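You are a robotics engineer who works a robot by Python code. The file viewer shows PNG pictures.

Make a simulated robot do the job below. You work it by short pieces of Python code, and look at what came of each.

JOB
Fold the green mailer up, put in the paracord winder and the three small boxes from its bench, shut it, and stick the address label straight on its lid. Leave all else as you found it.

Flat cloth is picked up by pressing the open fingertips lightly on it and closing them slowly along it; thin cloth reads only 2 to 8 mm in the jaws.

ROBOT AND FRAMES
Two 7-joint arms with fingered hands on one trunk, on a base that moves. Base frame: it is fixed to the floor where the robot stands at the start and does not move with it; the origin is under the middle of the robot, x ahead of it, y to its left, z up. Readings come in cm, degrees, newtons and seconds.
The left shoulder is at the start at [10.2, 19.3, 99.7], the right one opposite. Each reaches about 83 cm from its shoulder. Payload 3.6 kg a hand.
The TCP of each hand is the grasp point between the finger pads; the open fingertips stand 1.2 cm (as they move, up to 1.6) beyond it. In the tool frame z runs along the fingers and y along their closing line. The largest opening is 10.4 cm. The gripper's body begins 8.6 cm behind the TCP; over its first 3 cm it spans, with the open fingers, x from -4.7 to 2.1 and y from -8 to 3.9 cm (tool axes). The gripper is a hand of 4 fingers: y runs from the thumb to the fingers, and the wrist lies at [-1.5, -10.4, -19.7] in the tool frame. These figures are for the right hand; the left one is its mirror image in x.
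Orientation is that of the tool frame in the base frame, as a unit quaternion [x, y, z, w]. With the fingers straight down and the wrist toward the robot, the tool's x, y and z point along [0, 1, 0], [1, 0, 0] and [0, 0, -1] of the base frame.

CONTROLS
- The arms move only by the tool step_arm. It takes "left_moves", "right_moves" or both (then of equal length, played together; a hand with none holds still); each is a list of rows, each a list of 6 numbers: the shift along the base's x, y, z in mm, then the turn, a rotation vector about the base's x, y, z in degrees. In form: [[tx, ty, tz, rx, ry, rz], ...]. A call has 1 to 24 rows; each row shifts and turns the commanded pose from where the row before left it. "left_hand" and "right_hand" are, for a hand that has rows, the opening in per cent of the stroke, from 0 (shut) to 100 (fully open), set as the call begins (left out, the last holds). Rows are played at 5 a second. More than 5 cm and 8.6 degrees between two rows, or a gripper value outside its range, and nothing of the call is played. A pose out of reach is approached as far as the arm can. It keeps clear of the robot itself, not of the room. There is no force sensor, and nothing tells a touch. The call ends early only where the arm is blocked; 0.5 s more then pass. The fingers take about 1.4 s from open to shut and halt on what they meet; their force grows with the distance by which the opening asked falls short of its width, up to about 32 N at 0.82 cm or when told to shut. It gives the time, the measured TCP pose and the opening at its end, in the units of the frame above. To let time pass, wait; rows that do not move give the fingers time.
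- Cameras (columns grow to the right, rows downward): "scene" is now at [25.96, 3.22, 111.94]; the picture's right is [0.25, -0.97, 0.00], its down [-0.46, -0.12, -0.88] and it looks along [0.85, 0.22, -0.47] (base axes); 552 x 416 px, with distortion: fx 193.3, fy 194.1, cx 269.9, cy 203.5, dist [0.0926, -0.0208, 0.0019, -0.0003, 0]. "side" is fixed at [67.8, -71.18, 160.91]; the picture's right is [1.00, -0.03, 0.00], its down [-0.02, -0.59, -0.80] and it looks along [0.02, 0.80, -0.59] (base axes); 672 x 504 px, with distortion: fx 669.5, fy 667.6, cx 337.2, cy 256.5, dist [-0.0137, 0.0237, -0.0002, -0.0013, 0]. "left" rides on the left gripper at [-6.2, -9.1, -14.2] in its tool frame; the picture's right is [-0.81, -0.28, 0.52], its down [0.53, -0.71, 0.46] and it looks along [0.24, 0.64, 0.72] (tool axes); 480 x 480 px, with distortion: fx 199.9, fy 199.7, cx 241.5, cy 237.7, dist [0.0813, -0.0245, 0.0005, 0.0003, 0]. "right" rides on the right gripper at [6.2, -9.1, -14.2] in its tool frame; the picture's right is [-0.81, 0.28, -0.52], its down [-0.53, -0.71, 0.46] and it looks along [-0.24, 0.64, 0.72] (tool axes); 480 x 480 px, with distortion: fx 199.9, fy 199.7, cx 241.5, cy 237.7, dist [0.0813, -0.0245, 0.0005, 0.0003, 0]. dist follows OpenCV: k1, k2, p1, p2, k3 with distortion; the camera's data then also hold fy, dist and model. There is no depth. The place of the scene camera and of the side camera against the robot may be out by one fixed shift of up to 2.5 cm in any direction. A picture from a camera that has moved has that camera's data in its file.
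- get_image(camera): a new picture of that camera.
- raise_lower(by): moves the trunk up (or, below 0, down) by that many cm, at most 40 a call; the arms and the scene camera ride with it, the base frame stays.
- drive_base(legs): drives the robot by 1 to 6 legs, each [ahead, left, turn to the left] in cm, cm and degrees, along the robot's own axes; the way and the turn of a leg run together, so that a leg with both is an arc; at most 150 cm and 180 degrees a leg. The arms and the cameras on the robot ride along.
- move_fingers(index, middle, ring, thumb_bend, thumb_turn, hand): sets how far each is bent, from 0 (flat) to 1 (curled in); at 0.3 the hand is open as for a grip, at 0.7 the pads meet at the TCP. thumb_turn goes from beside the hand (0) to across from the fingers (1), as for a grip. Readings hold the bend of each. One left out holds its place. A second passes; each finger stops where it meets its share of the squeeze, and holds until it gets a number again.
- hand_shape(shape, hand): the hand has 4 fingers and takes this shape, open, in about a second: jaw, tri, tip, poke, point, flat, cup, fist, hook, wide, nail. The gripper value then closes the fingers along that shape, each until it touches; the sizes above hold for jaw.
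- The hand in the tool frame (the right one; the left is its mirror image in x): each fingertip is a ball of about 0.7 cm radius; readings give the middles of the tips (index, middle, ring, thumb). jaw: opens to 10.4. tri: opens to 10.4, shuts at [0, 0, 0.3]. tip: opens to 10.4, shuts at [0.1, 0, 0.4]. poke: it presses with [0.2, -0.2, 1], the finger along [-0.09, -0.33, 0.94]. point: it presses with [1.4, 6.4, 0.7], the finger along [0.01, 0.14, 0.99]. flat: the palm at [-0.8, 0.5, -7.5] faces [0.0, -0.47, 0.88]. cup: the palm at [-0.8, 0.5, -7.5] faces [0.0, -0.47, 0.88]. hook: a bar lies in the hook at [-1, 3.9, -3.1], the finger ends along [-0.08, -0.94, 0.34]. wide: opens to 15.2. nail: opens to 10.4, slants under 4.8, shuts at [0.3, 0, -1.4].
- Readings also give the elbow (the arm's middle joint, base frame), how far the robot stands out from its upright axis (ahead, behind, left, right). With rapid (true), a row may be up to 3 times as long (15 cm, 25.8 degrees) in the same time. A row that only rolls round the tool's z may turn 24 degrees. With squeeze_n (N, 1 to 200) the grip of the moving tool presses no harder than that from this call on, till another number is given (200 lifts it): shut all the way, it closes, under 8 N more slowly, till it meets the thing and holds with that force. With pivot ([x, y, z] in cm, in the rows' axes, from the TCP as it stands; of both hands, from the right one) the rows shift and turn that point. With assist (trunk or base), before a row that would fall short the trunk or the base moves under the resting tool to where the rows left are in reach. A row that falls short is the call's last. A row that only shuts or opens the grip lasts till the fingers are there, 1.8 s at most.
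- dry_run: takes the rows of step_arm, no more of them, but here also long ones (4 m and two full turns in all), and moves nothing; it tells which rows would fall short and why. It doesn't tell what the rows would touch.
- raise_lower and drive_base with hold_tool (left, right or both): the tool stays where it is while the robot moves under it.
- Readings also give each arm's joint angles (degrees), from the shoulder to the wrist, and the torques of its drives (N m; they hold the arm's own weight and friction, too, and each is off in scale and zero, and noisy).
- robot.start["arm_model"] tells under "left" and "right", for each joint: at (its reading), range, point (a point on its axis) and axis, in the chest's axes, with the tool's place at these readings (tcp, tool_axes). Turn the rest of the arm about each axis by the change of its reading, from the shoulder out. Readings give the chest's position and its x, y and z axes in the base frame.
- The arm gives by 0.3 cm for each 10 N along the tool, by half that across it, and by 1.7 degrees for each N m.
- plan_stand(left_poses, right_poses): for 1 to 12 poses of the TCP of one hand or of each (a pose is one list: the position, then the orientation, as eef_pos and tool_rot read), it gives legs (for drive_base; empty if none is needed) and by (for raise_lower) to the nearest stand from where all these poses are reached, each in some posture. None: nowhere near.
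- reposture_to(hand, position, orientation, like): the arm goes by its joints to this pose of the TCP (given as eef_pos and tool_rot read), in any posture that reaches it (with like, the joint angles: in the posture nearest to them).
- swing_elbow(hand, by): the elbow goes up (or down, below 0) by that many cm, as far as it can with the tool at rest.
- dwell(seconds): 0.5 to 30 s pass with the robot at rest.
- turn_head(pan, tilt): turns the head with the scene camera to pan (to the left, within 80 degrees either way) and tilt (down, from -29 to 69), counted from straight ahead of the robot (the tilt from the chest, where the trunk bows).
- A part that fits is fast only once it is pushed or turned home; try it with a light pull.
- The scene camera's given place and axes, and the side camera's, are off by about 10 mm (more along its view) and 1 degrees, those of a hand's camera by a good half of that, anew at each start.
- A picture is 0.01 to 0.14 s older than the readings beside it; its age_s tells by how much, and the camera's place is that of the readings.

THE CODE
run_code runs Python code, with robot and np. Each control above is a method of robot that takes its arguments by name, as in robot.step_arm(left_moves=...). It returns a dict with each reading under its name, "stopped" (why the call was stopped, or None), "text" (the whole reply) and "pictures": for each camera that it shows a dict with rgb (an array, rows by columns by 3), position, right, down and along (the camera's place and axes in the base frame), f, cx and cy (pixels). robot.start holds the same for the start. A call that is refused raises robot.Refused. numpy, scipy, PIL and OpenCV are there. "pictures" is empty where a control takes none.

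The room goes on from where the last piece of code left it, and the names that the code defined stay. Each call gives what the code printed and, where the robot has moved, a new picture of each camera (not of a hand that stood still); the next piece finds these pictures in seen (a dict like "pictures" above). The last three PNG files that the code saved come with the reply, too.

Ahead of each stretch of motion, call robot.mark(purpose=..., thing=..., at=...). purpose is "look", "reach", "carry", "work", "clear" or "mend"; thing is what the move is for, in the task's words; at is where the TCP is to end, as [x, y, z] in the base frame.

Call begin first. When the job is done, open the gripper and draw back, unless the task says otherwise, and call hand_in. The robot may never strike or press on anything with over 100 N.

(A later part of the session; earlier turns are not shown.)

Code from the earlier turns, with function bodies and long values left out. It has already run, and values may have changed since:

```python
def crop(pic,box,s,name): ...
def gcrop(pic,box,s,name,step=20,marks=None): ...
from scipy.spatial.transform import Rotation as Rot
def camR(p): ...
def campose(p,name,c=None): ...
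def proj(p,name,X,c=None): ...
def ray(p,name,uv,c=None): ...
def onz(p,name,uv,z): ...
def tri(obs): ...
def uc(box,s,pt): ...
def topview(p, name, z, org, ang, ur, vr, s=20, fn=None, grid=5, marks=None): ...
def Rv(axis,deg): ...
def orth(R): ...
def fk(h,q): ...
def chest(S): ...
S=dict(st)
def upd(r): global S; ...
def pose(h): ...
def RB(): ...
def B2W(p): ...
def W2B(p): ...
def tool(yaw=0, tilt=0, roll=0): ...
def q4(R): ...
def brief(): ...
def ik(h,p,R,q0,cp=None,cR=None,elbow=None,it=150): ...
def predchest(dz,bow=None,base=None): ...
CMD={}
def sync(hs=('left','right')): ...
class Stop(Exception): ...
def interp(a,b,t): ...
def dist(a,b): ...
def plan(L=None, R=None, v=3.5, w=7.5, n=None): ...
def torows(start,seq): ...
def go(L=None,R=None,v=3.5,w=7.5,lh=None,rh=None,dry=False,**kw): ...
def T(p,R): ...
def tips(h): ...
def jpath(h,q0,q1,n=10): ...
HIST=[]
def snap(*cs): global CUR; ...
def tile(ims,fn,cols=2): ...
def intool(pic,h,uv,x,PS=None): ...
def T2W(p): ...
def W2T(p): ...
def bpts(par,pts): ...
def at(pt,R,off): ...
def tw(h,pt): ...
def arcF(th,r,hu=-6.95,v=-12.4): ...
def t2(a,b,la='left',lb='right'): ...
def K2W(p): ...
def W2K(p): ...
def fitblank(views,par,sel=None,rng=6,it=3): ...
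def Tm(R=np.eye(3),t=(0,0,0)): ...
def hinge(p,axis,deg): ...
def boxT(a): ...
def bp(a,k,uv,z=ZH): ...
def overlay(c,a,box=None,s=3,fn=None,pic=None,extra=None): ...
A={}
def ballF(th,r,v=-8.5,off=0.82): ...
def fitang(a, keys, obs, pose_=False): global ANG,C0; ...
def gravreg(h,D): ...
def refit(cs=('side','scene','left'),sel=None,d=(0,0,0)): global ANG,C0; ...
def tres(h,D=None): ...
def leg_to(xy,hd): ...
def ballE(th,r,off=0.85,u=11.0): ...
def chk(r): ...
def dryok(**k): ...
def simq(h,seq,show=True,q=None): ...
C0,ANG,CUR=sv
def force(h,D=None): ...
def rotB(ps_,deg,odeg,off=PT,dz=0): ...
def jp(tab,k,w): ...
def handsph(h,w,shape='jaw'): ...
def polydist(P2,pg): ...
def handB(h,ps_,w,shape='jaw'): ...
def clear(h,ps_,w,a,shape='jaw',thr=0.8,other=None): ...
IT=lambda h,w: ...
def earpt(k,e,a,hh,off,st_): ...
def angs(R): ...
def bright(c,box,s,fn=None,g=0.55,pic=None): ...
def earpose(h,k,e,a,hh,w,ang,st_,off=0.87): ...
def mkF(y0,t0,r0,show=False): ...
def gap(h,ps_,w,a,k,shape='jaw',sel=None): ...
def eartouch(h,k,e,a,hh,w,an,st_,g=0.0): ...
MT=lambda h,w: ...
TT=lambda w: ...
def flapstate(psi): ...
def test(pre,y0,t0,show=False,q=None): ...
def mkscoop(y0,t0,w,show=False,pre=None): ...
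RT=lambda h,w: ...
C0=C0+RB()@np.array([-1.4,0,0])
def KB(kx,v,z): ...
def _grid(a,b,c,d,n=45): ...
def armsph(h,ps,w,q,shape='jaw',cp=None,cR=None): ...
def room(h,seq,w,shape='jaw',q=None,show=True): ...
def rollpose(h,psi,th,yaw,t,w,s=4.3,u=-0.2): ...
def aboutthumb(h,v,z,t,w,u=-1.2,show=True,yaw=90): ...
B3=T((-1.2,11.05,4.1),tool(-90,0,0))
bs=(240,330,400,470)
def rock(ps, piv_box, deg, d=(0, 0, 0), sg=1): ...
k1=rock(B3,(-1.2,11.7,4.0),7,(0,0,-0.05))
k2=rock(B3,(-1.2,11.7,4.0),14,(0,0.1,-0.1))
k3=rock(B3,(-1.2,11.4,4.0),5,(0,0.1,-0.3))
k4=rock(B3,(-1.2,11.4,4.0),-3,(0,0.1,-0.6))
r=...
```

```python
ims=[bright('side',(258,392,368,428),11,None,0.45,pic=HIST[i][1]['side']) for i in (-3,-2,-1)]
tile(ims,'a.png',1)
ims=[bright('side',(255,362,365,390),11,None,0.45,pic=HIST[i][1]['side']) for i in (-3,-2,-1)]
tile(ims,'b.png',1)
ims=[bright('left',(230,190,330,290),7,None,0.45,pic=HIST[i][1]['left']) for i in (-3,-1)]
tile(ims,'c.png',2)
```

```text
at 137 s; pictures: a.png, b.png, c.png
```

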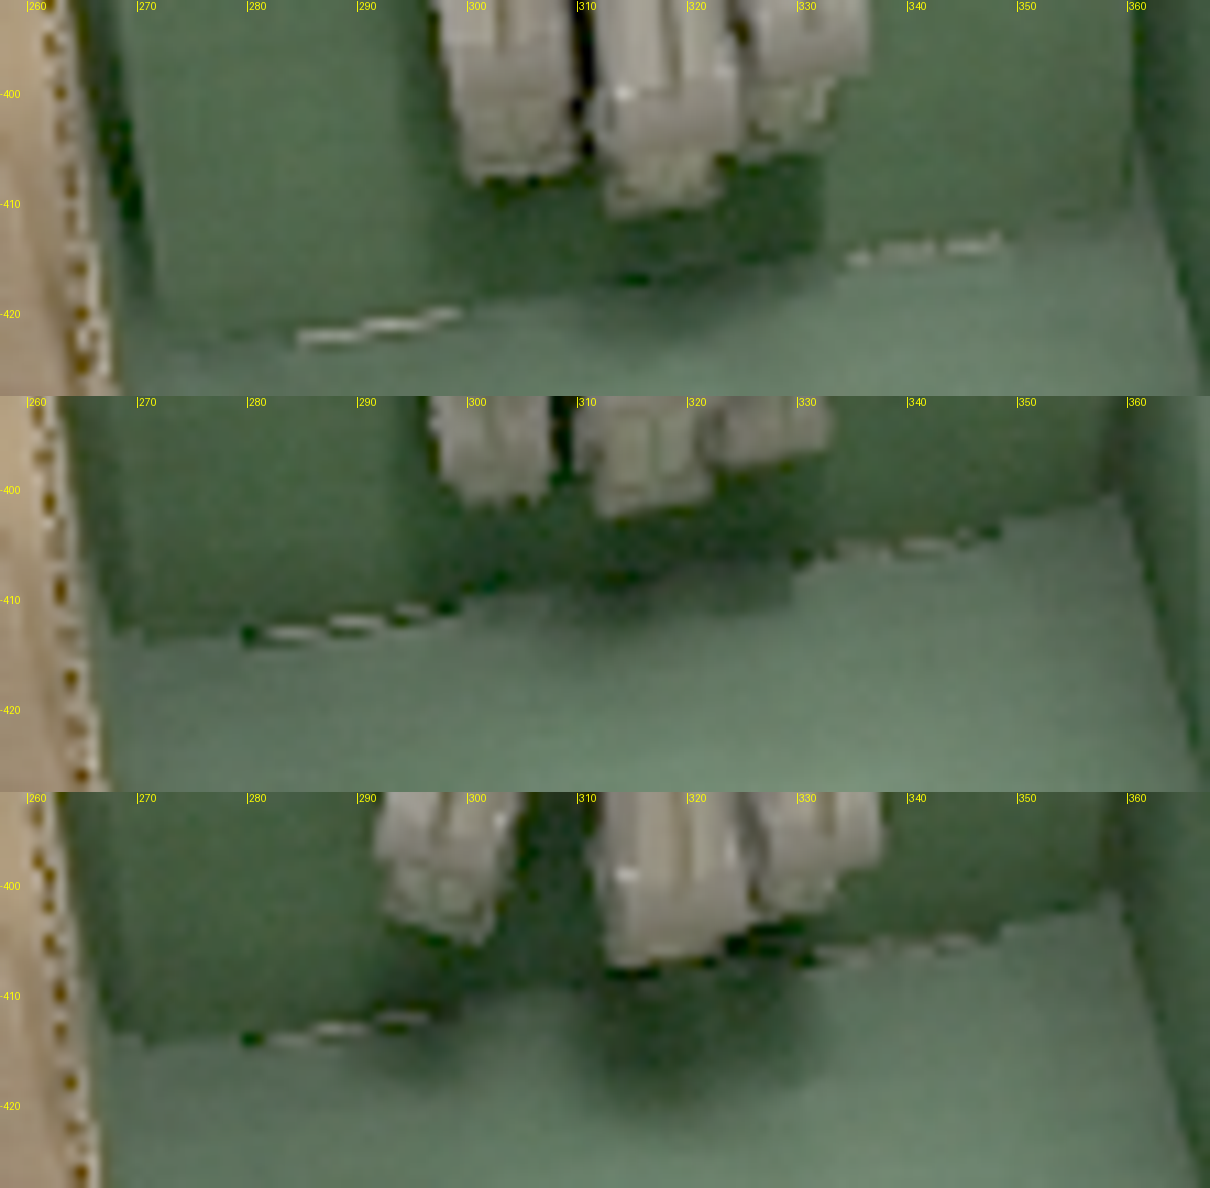

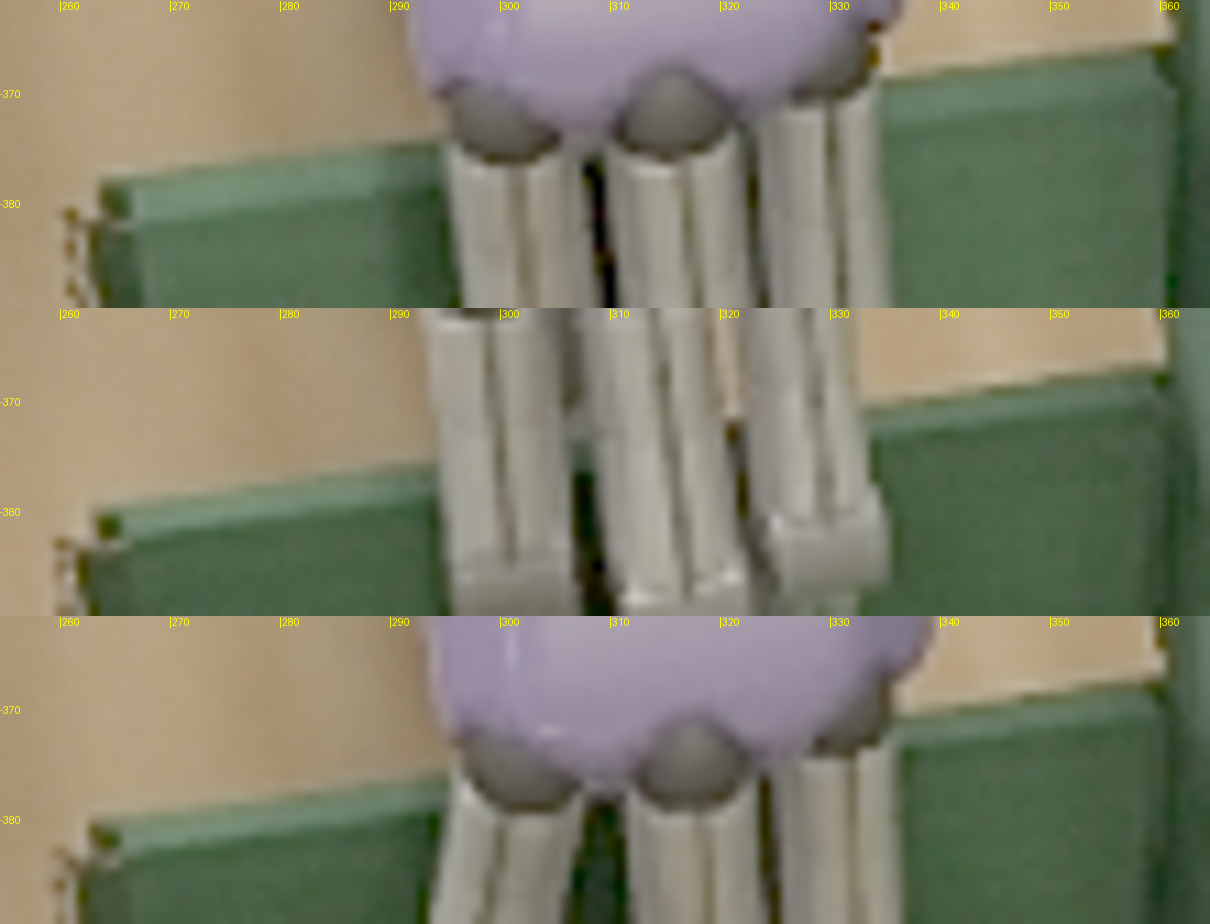

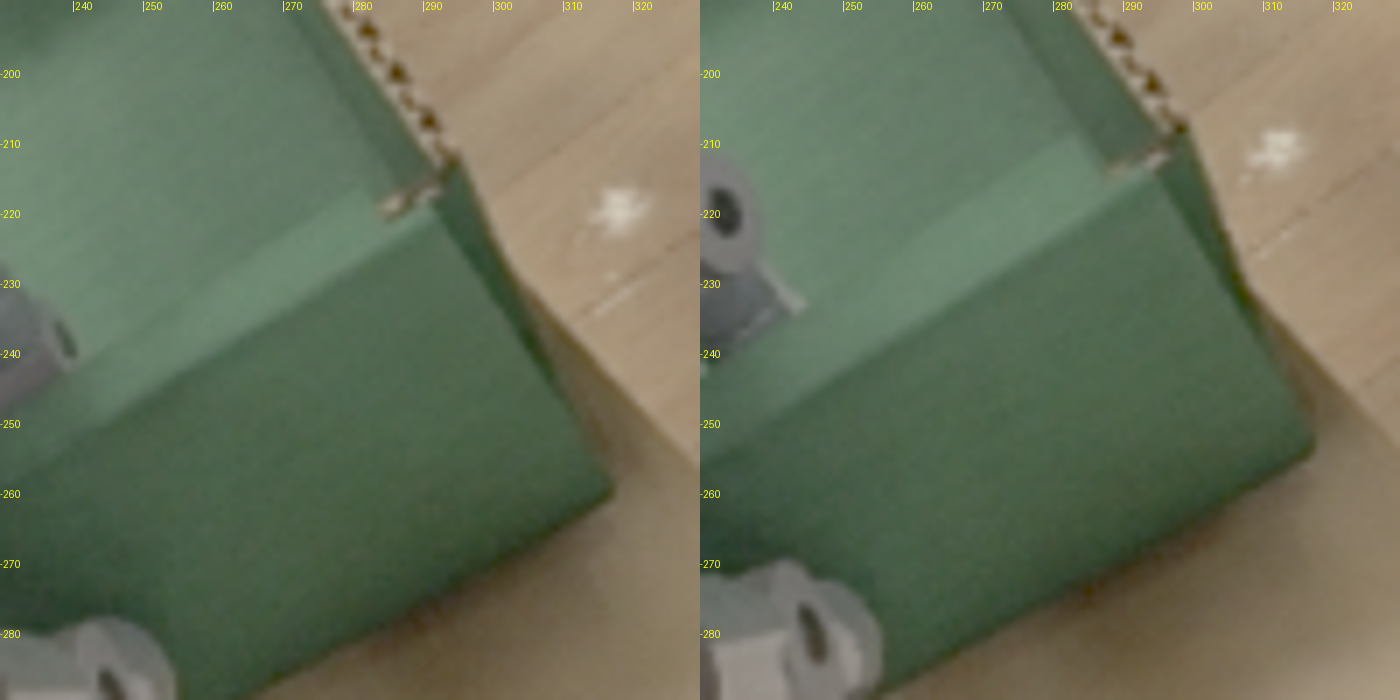

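```python
k5=T((-1.15,10.95,2.9),tool(-90,-1,0));k6=T((-1.15,10.95,2.1),tool(-90,2,0))
print(clear('left',k6,0.9,dict(A),'jaw',0.8))
try:
    r=go(L=[CMD['left'],k5,k6],v=2,w=8.3,lh=0,squeeze_n=12)
except Stop as e: print('STOP',e)
print([l for l in r['text'].split('\n') if not l.startswith(('left_','right_'))][:3])
snap();brief();print(tips('left').round(2),S['left_fingertips']);print(force('left'),force('right'))
ims=[bright('side',(255,362,368,428),10,None,0.45,pic=HIST[i][1]['side']) for i in (-2,-1)]
tile(ims,'a.png',1)
ims=[bright('left',(230,190,330,290),7,None,0.45,pic=HIST[i][1]['left']) for i in (-2,-1)]
tile(ims,'c.png',2)
```

```text
thtip/oL:-0.2 ringtip/eBL:-0.0 midtip/eBL:0.0 idxtip/eFL:0.0 midtip/eFL:0.1 ringtip/iL:0.2 idxtip/iL:0.2 midtip/iL:0.2 thbase/oL:0.3 thbase/sL:0.3 thtip/iL:0.4 thtip/eFL:0.7 mid/eBL:0.7 ring/eBL:0.8 idxtip/base:0.8 midtip/base:0.8 thumb/oL:0.8
['t: 137.8', "left joints allow a turn about the tool's z of: [130.0, -150.0]", 'trunk travel left (down, up): [-42.6, 11.0]']
t 137.8 stop None robot [28.42, -30.06, 22.5] chest [32.6, -28.37, 120.27] bow 23.8
left B [-1.17 11.05  2.45] w 1.26 wide q [67.5, 42.1, -51.2, 91.6, 92.7, -77.5, -70.5] elbow [-27.19  31.35  22.11]
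right B [ 2.07 -9.97  4.13] w 0.0 tip q [63.9, 49.3, -85.1, 132.1, -16.0, -63.7, 23.5] elbow [-11.85 -46.93  21.97]
[[-1.81 10.08  2.22]
 [ 0.01 10.03  2.24]
 [ 1.58 10.    2.57]
 [-1.19 12.09  2.27]] [[-0.64, 0.96, 0.26], [1.18, 1.02, 0.26], [2.75, 1.06, -0.06], [-0.02, -1.04, 0.14]]
[ 0.8 -6.1 -7.7] [-1.1  2.5 -3.4]
at 138 s; pictures: scene, left, side, a.png, c.png
```

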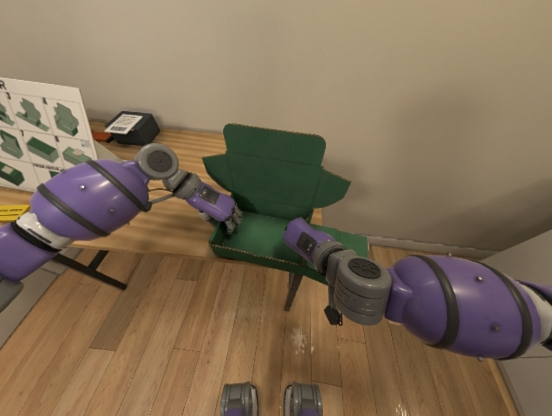

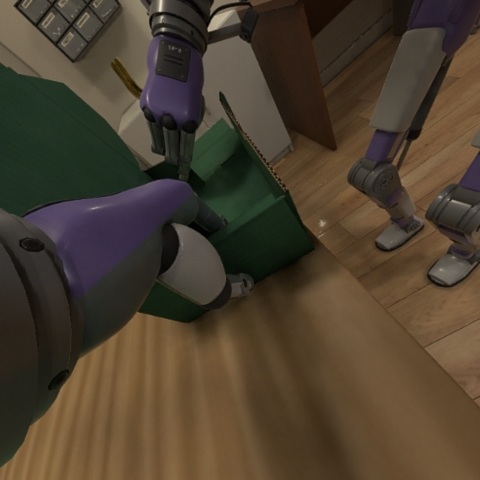

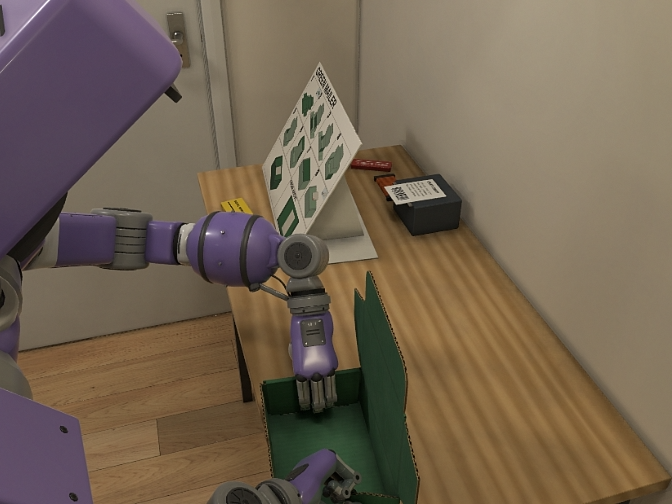

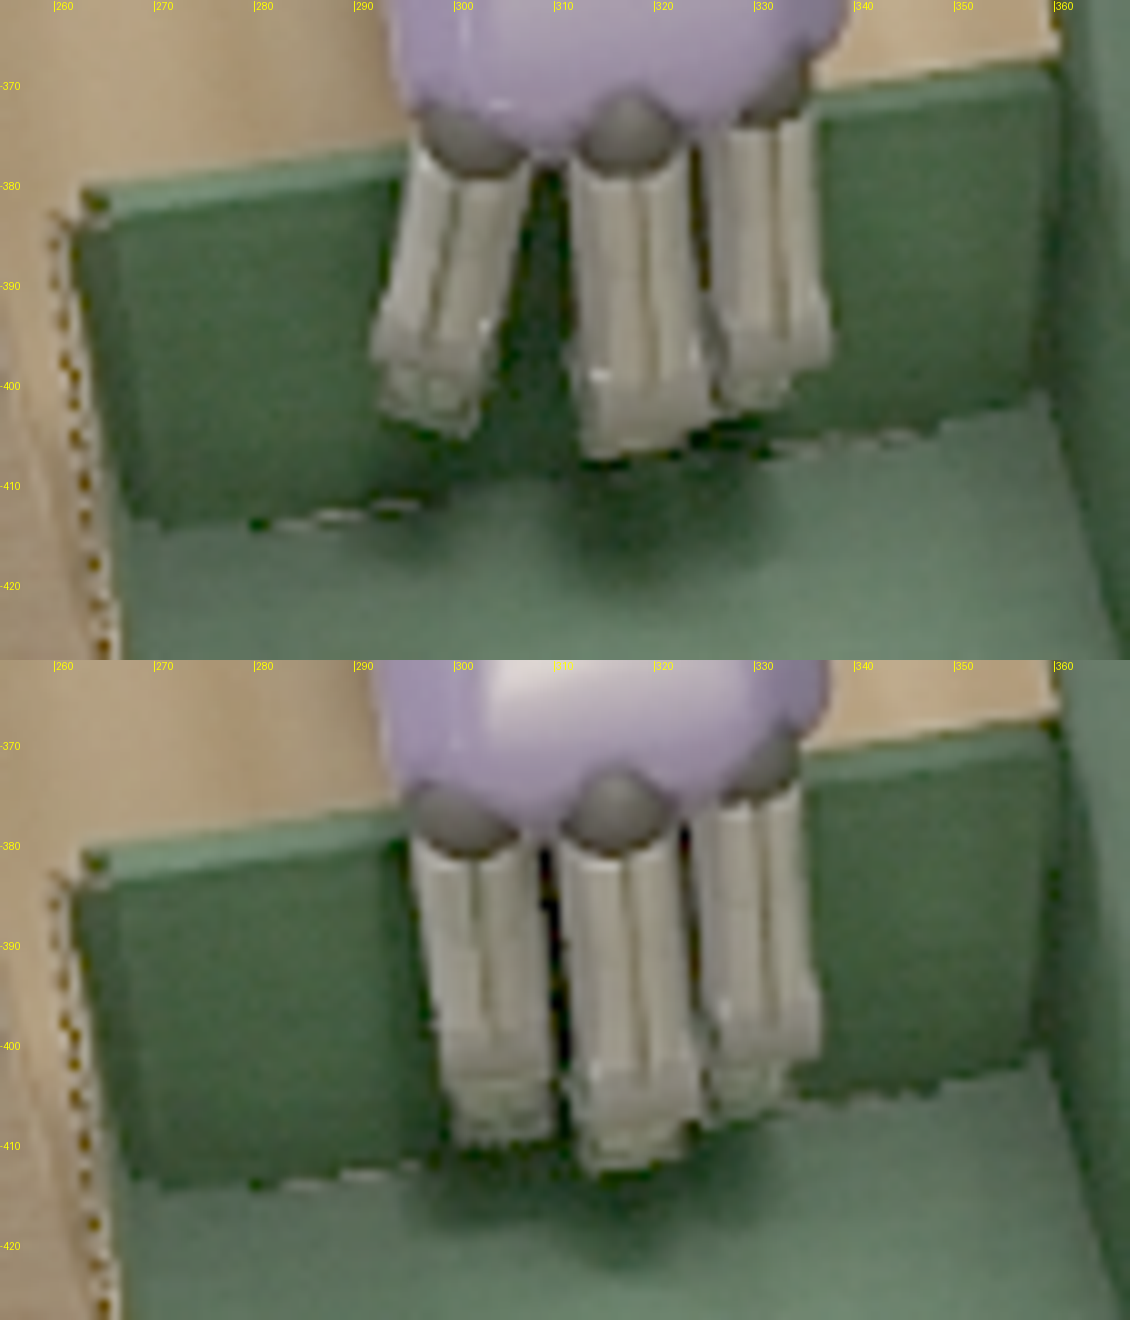

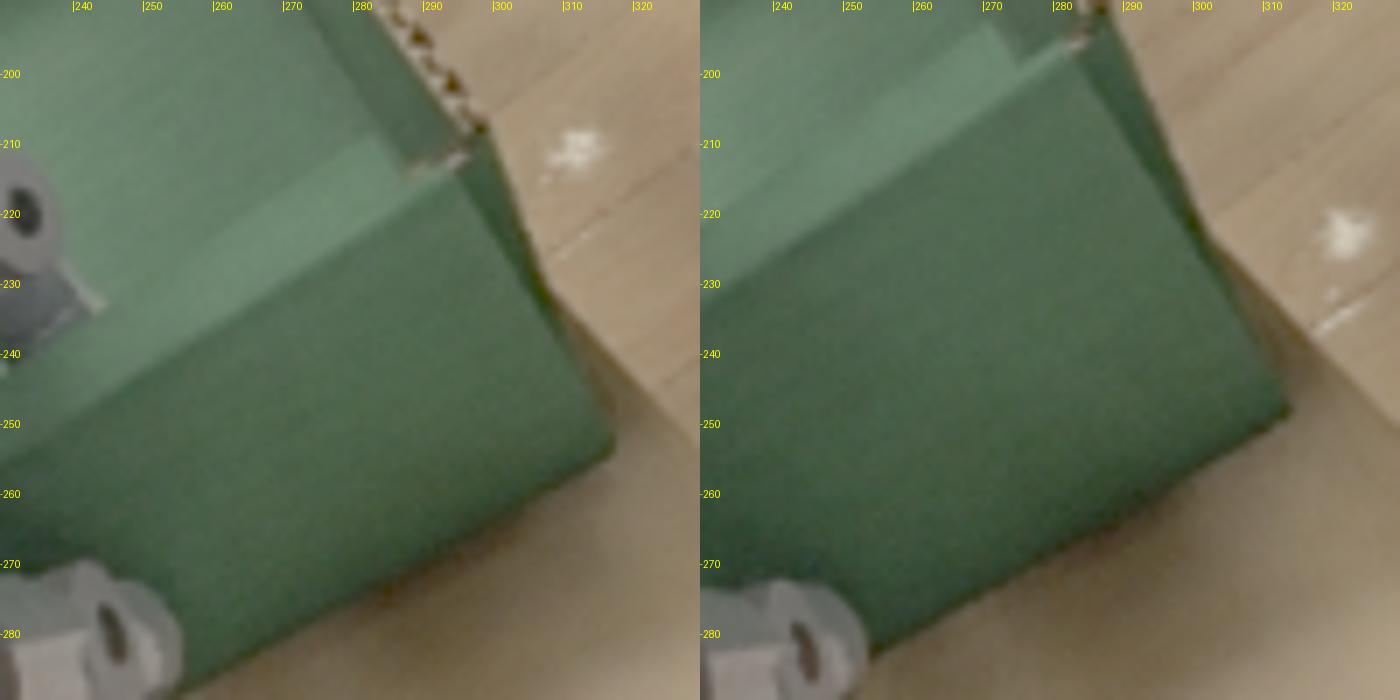

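```python
k7=T((-1.15,11.0,2.7),tool(-90,3,0))
try:
    r=go(L=[k7],v=2,w=8.3,lh=20,squeeze_n=200)
except Stop as e: print('STOP',e)
snap();brief();print(tips('left').round(2),S['left_fingertips']);print(force('left'),force('right'))
ims=[bright('side',(255,362,368,428),10,None,0.45,pic=HIST[i][1]['side']) for i in (-2,-1)]
tile(ims,'a.png',1)
```

```text
t 138.5 stop None robot [28.41, -30.07, 22.5] chest [32.67, -28.39, 120.25] bow 23.9
left B [-1.13 10.88  2.64] w 1.56 wide q [67.4, 42.0, -50.8, 91.2, 93.6, -77.8, -70.9] elbow [-27.37  31.36  22.26]
right B [ 2.07 -9.97  4.13] w 0.0 tip q [63.9, 49.3, -85.1, 132.2, -15.9, -63.7, 23.4] elbow [-11.85 -46.93  21.97]
[[-1.71  9.68  2.4 ]
 [-0.04  9.47  2.4 ]
 [ 1.63  9.48  2.84]
 [-1.06 12.11  2.35]] [[-0.58, 1.18, 0.3], [1.09, 1.39, 0.31], [2.76, 1.4, -0.14], [0.07, -1.25, 0.23]]
[-0.1 -2.1  2.9] [-0.7  2.  -2.3]
at 139 s; pictures: scene, left, side, a.png
```

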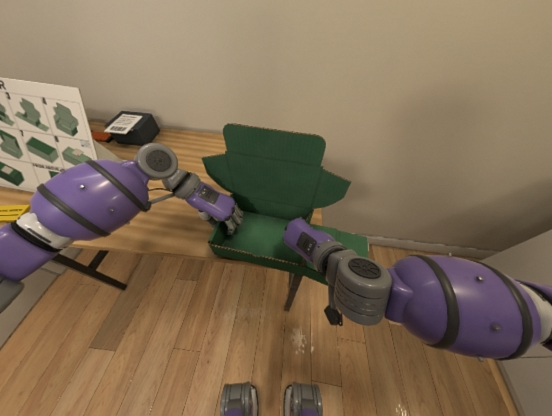

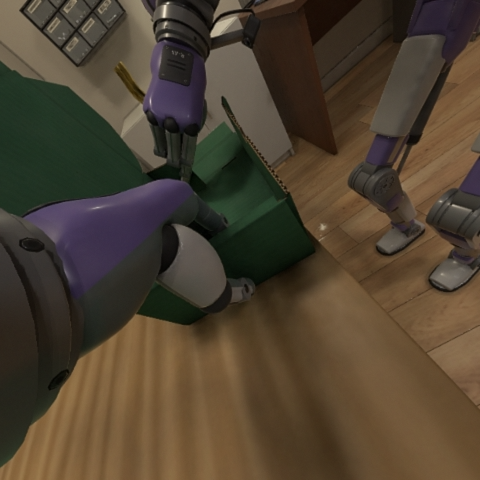

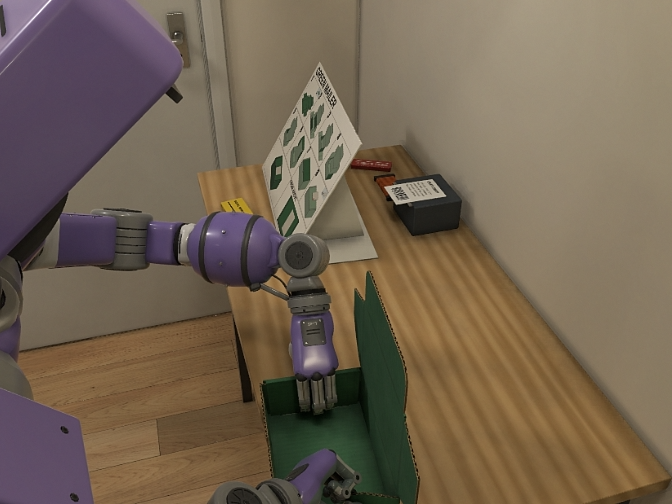

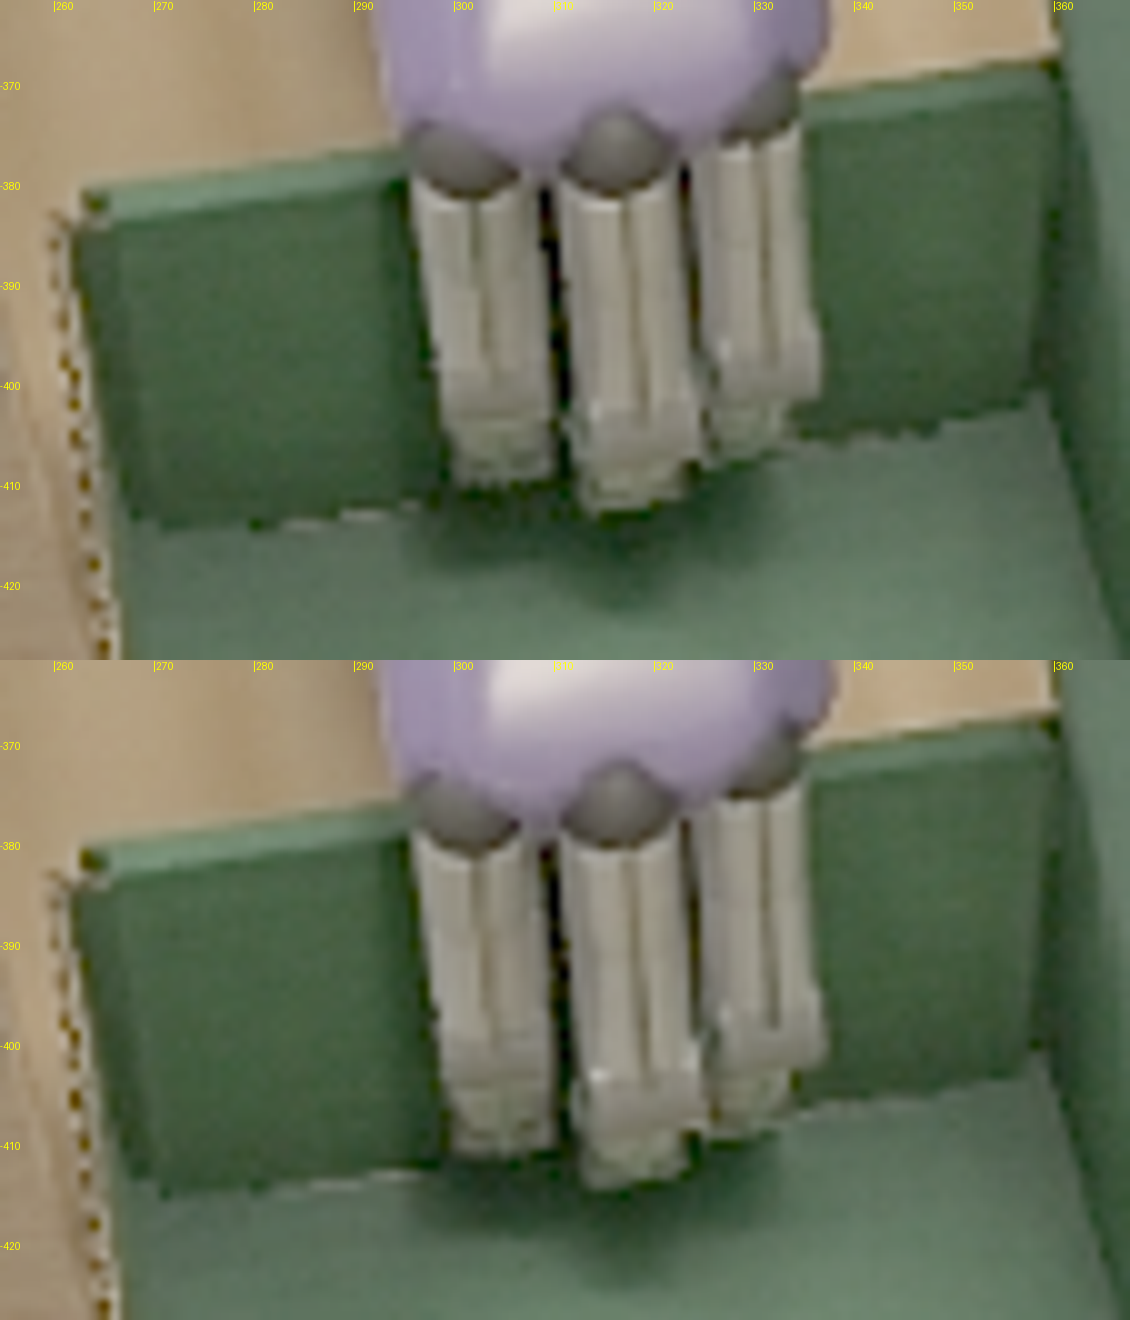

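```python
r=robot.get_image(camera='side');print({k:v for k,v in r.items() if k not in('pictures','text')})
snap()
ims=[bright('side',(255,362,368,428),10,None,0.45,pic=HIST[i][1]['side']) for i in (-3,-1)]
tile(ims,'a.png',1)
```

```text
{'stopped': None, 'taken': ''}
at 139 s; pictures: a.png
```

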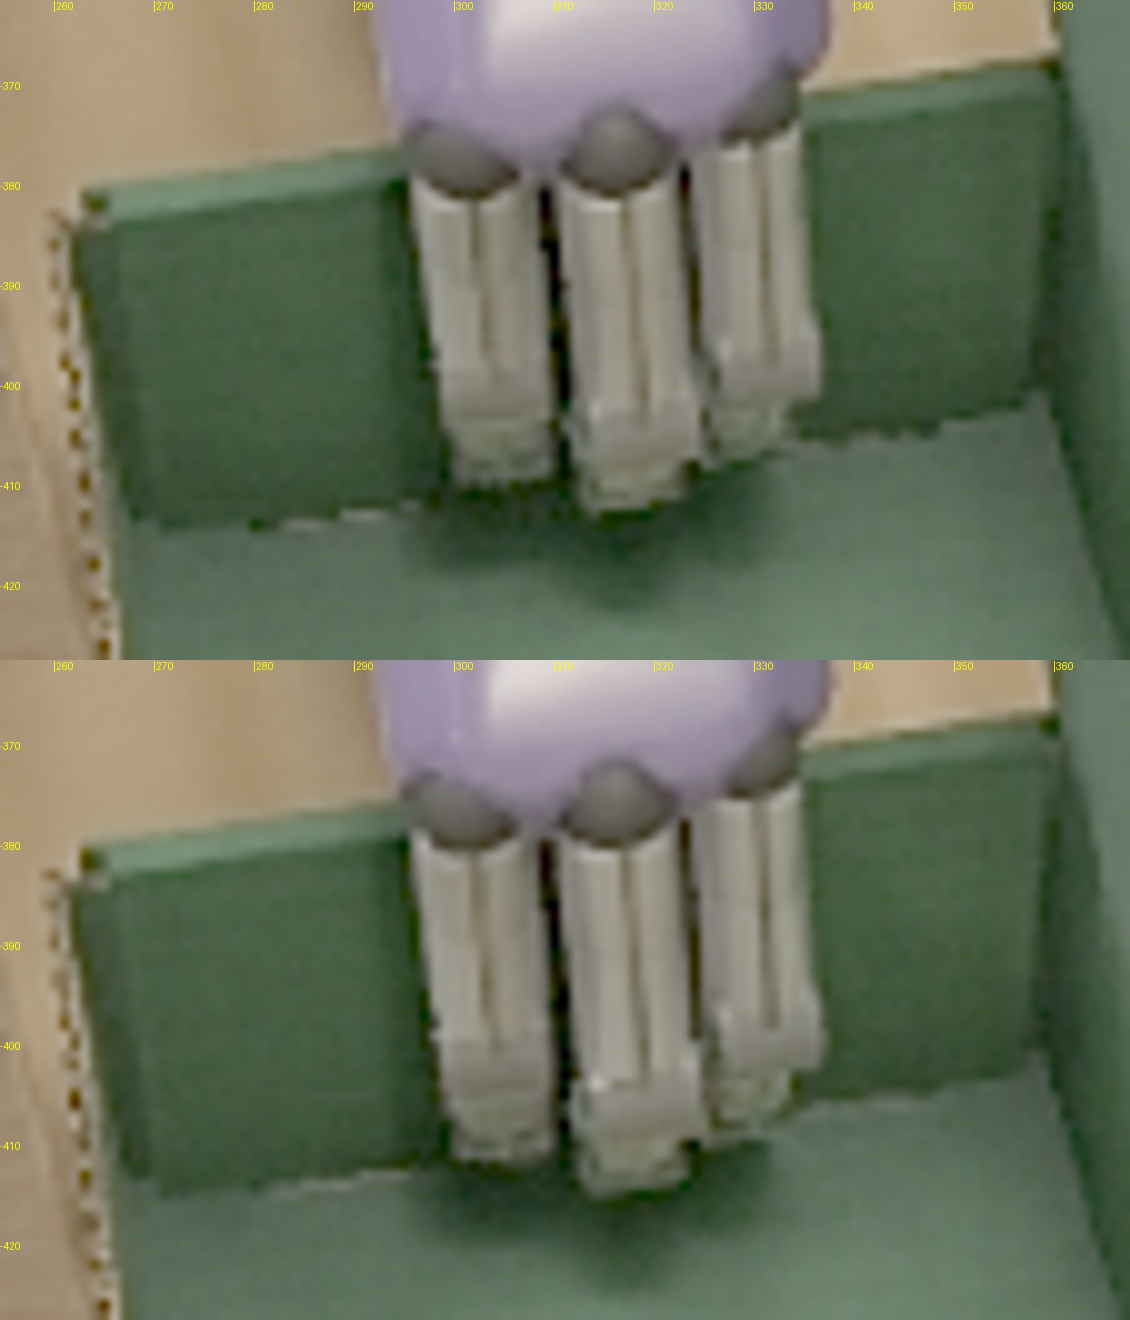

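```python
P1=T((-1.1,11.0,7.6),tool(-90,6,0));P2=T((-1.1,11.7,9.1),tool(-90,8,0));P3=T((-1.1,12.9,9.0),tool(-90,8,0));P4=T((-1.1,12.9,7.75),tool(-90,8,0))
robot.mark(purpose="work",thing="top of the left inner wall of the mailer",at=[float(x) for x in P4[0]])
try:
    r=go(L=[P1,P2,P3,P4],v=[2.6,2,2,1.3],w=8.3,lh=20)
except Stop as e: print('STOP',e)
print([l for l in r['text'].split('\n') if not l.startswith(('left_','right_'))][:3])
snap();brief();print(tips('left').round(2),S['left_fingertips']);print(force('left'),force('right'))
ims=[bright('side',(255,355,368,428),9,None,0.45,pic=HIST[i][1]['side']) for i in (-2,-1)]
tile(ims,'a.png',1)
bright('scene',(170,160,310,280),6,'b.png',0.5)
```

```text
['t: 140.2', "left joints allow a turn about the tool's z of: [120.0, -210.0]", 'trunk travel left (down, up): [-42.6, 11.0]']
t 140.2 stop None robot [28.41, -30.07, 22.5] chest [32.62, -28.44, 120.26] bow 23.8
left B [-1.23 12.8   8.15] w 3.35 wide q [69.7, 45.8, -46.4, 92.0, 102.9, -81.8, -72.1] elbow [-27.61  32.35  24.09]
right B [ 2.04 -9.99  4.13] w 0.0 tip q [63.9, 49.3, -85.1, 132.1, -15.9, -63.6, 23.4] elbow [-11.85 -46.93  21.97]
[[-1.82 10.44  8.09]
 [-0.16 10.61  8.18]
 [ 1.42 10.47  8.49]
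 [-1.22 15.08  7.59]] [[-0.59, 2.33, 0.41], [1.07, 2.17, 0.3], [2.65, 2.35, 0.02], [0.0, -2.34, 0.21]]
[-0.3  1.  -5.9] [-1.5  0.3 -2.5]
at 140 s; pictures: scene, left, side, a.png, b.png
```

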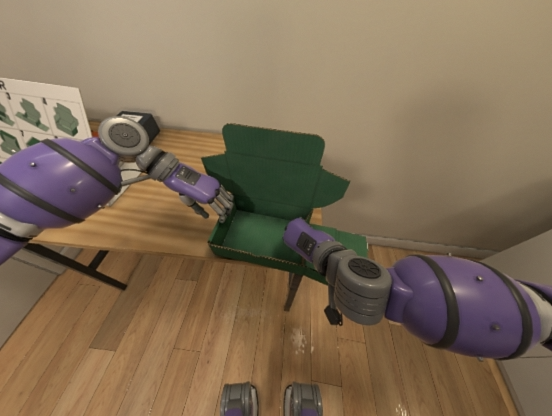

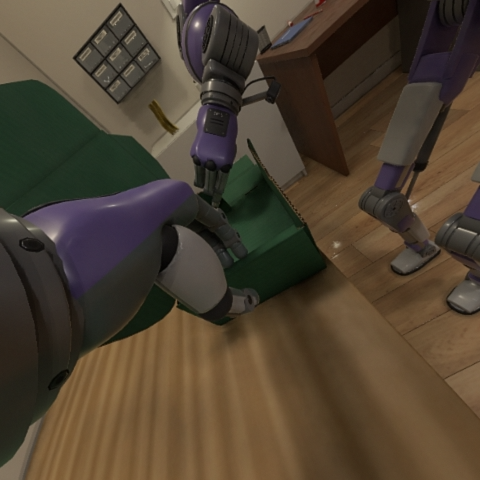

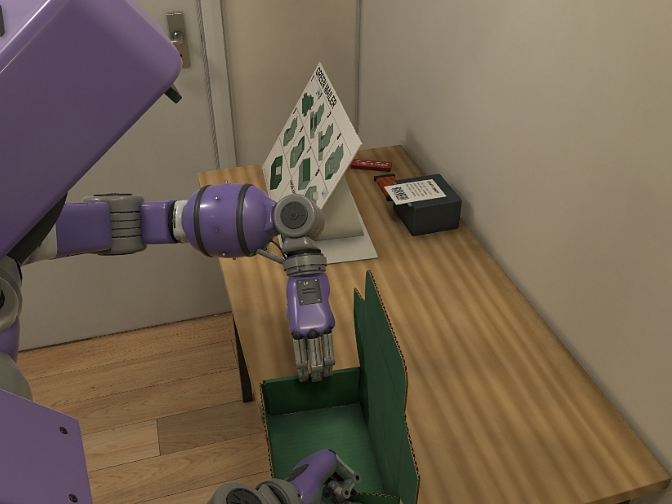

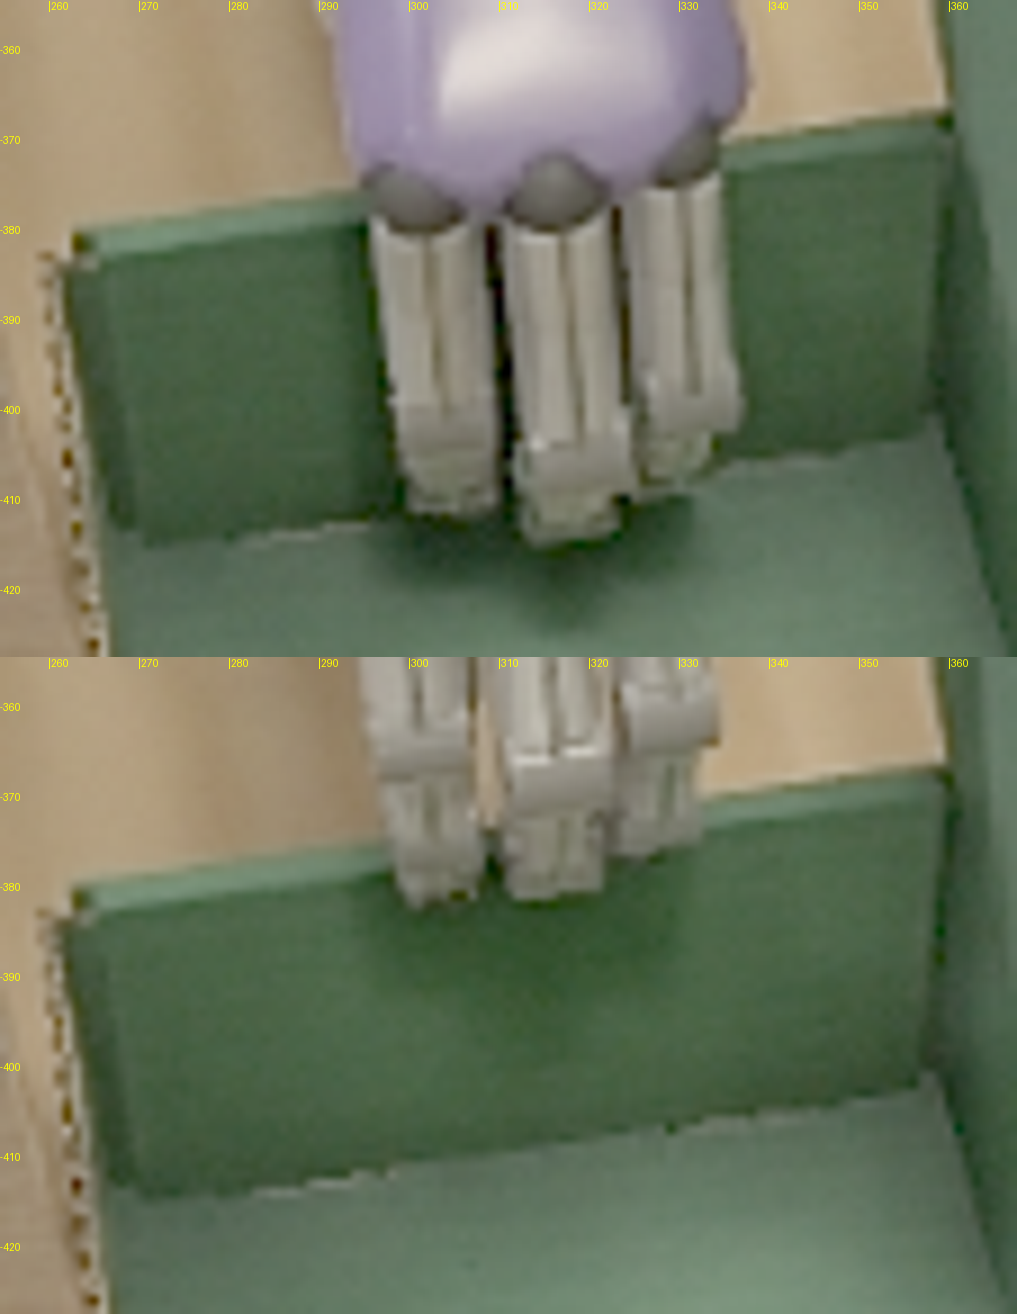

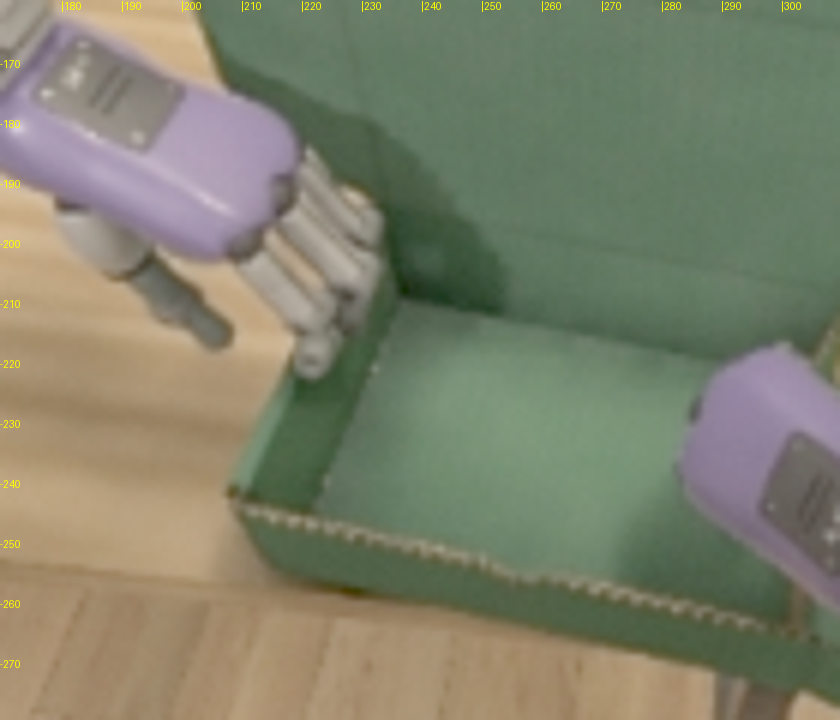

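```python
C0=C0+RB()@np.array([0,-0.13,0])
G1=T((-1.1,12.3,8.9),tool(-90,6,0));G2=T((-1.0,11.2,7.6),tool(-90,3,0));G3=T((-1.0,11.17,5.7),tool(-90,0,0))
robot.mark(purpose="reach",thing="left double wall of the mailer",at=[float(x) for x in G3[0]])
try:
    r=go(L=[G1,G2,G3],v=2.2,w=8.3)
    r=go(L=[G3],lh=0)
except Stop as e: print('STOP',e)
snap();brief();print(tips('left').round(2),S['left_fingertips']);print(force('left'),force('right'))
overlay('scene',A,(130,110,410,310),3.4,'b.png')
overlay('left',A,(100,60,400,360),3,'c.png')
print(tips('right').round(1),angs(CMD['right'][1]),W2B(CMD['right'][0]),(CMD['right'][1].T@RB()).round(2))
```

```text
t 142.9 stop None robot [28.41, -30.06, 22.5] chest [32.67, -28.37, 120.24] bow 23.9
left B [-1.08 11.17  5.59] w 0.54 wide q [70.9, 43.0, -51.2, 95.4, 92.8, -80.3, -65.3] elbow [-26.84  32.08  23.35]
right B [ 2.05 -9.78  4.13] w 0.0 tip q [63.9, 49.3, -85.1, 132.2, -15.9, -63.6, 23.4] elbow [-11.85 -46.8   21.97]
[[-1.69 10.58  5.19]
 [ 0.02 10.54  5.16]
 [ 1.66 10.55  5.59]
 [-1.09 12.51  5.33]] [[-0.61, 0.59, 0.4], [1.1, 0.63, 0.43], [2.74, 0.62, 0.0], [0.0, -1.34, 0.25]]
[-0.6  0.4  2.9] [-0.3  0.3 -3.1]
[[  2.7  -8.8   3.8]
 [ -1.6  -9.6   8.7]
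 [ -1.  -10.1  10.6]
 [  2.4  -9.9   4.4]] [ 71.1   7.3 -44.1] [ 1.94 -9.78  3.9 ] [[-0.68  0.23 -0.7 ]
 [ 0.24  0.97  0.09]
 [ 0.69 -0.1  -0.71]]
at 143 s; pictures: scene, left, side, b.png, c.png
```

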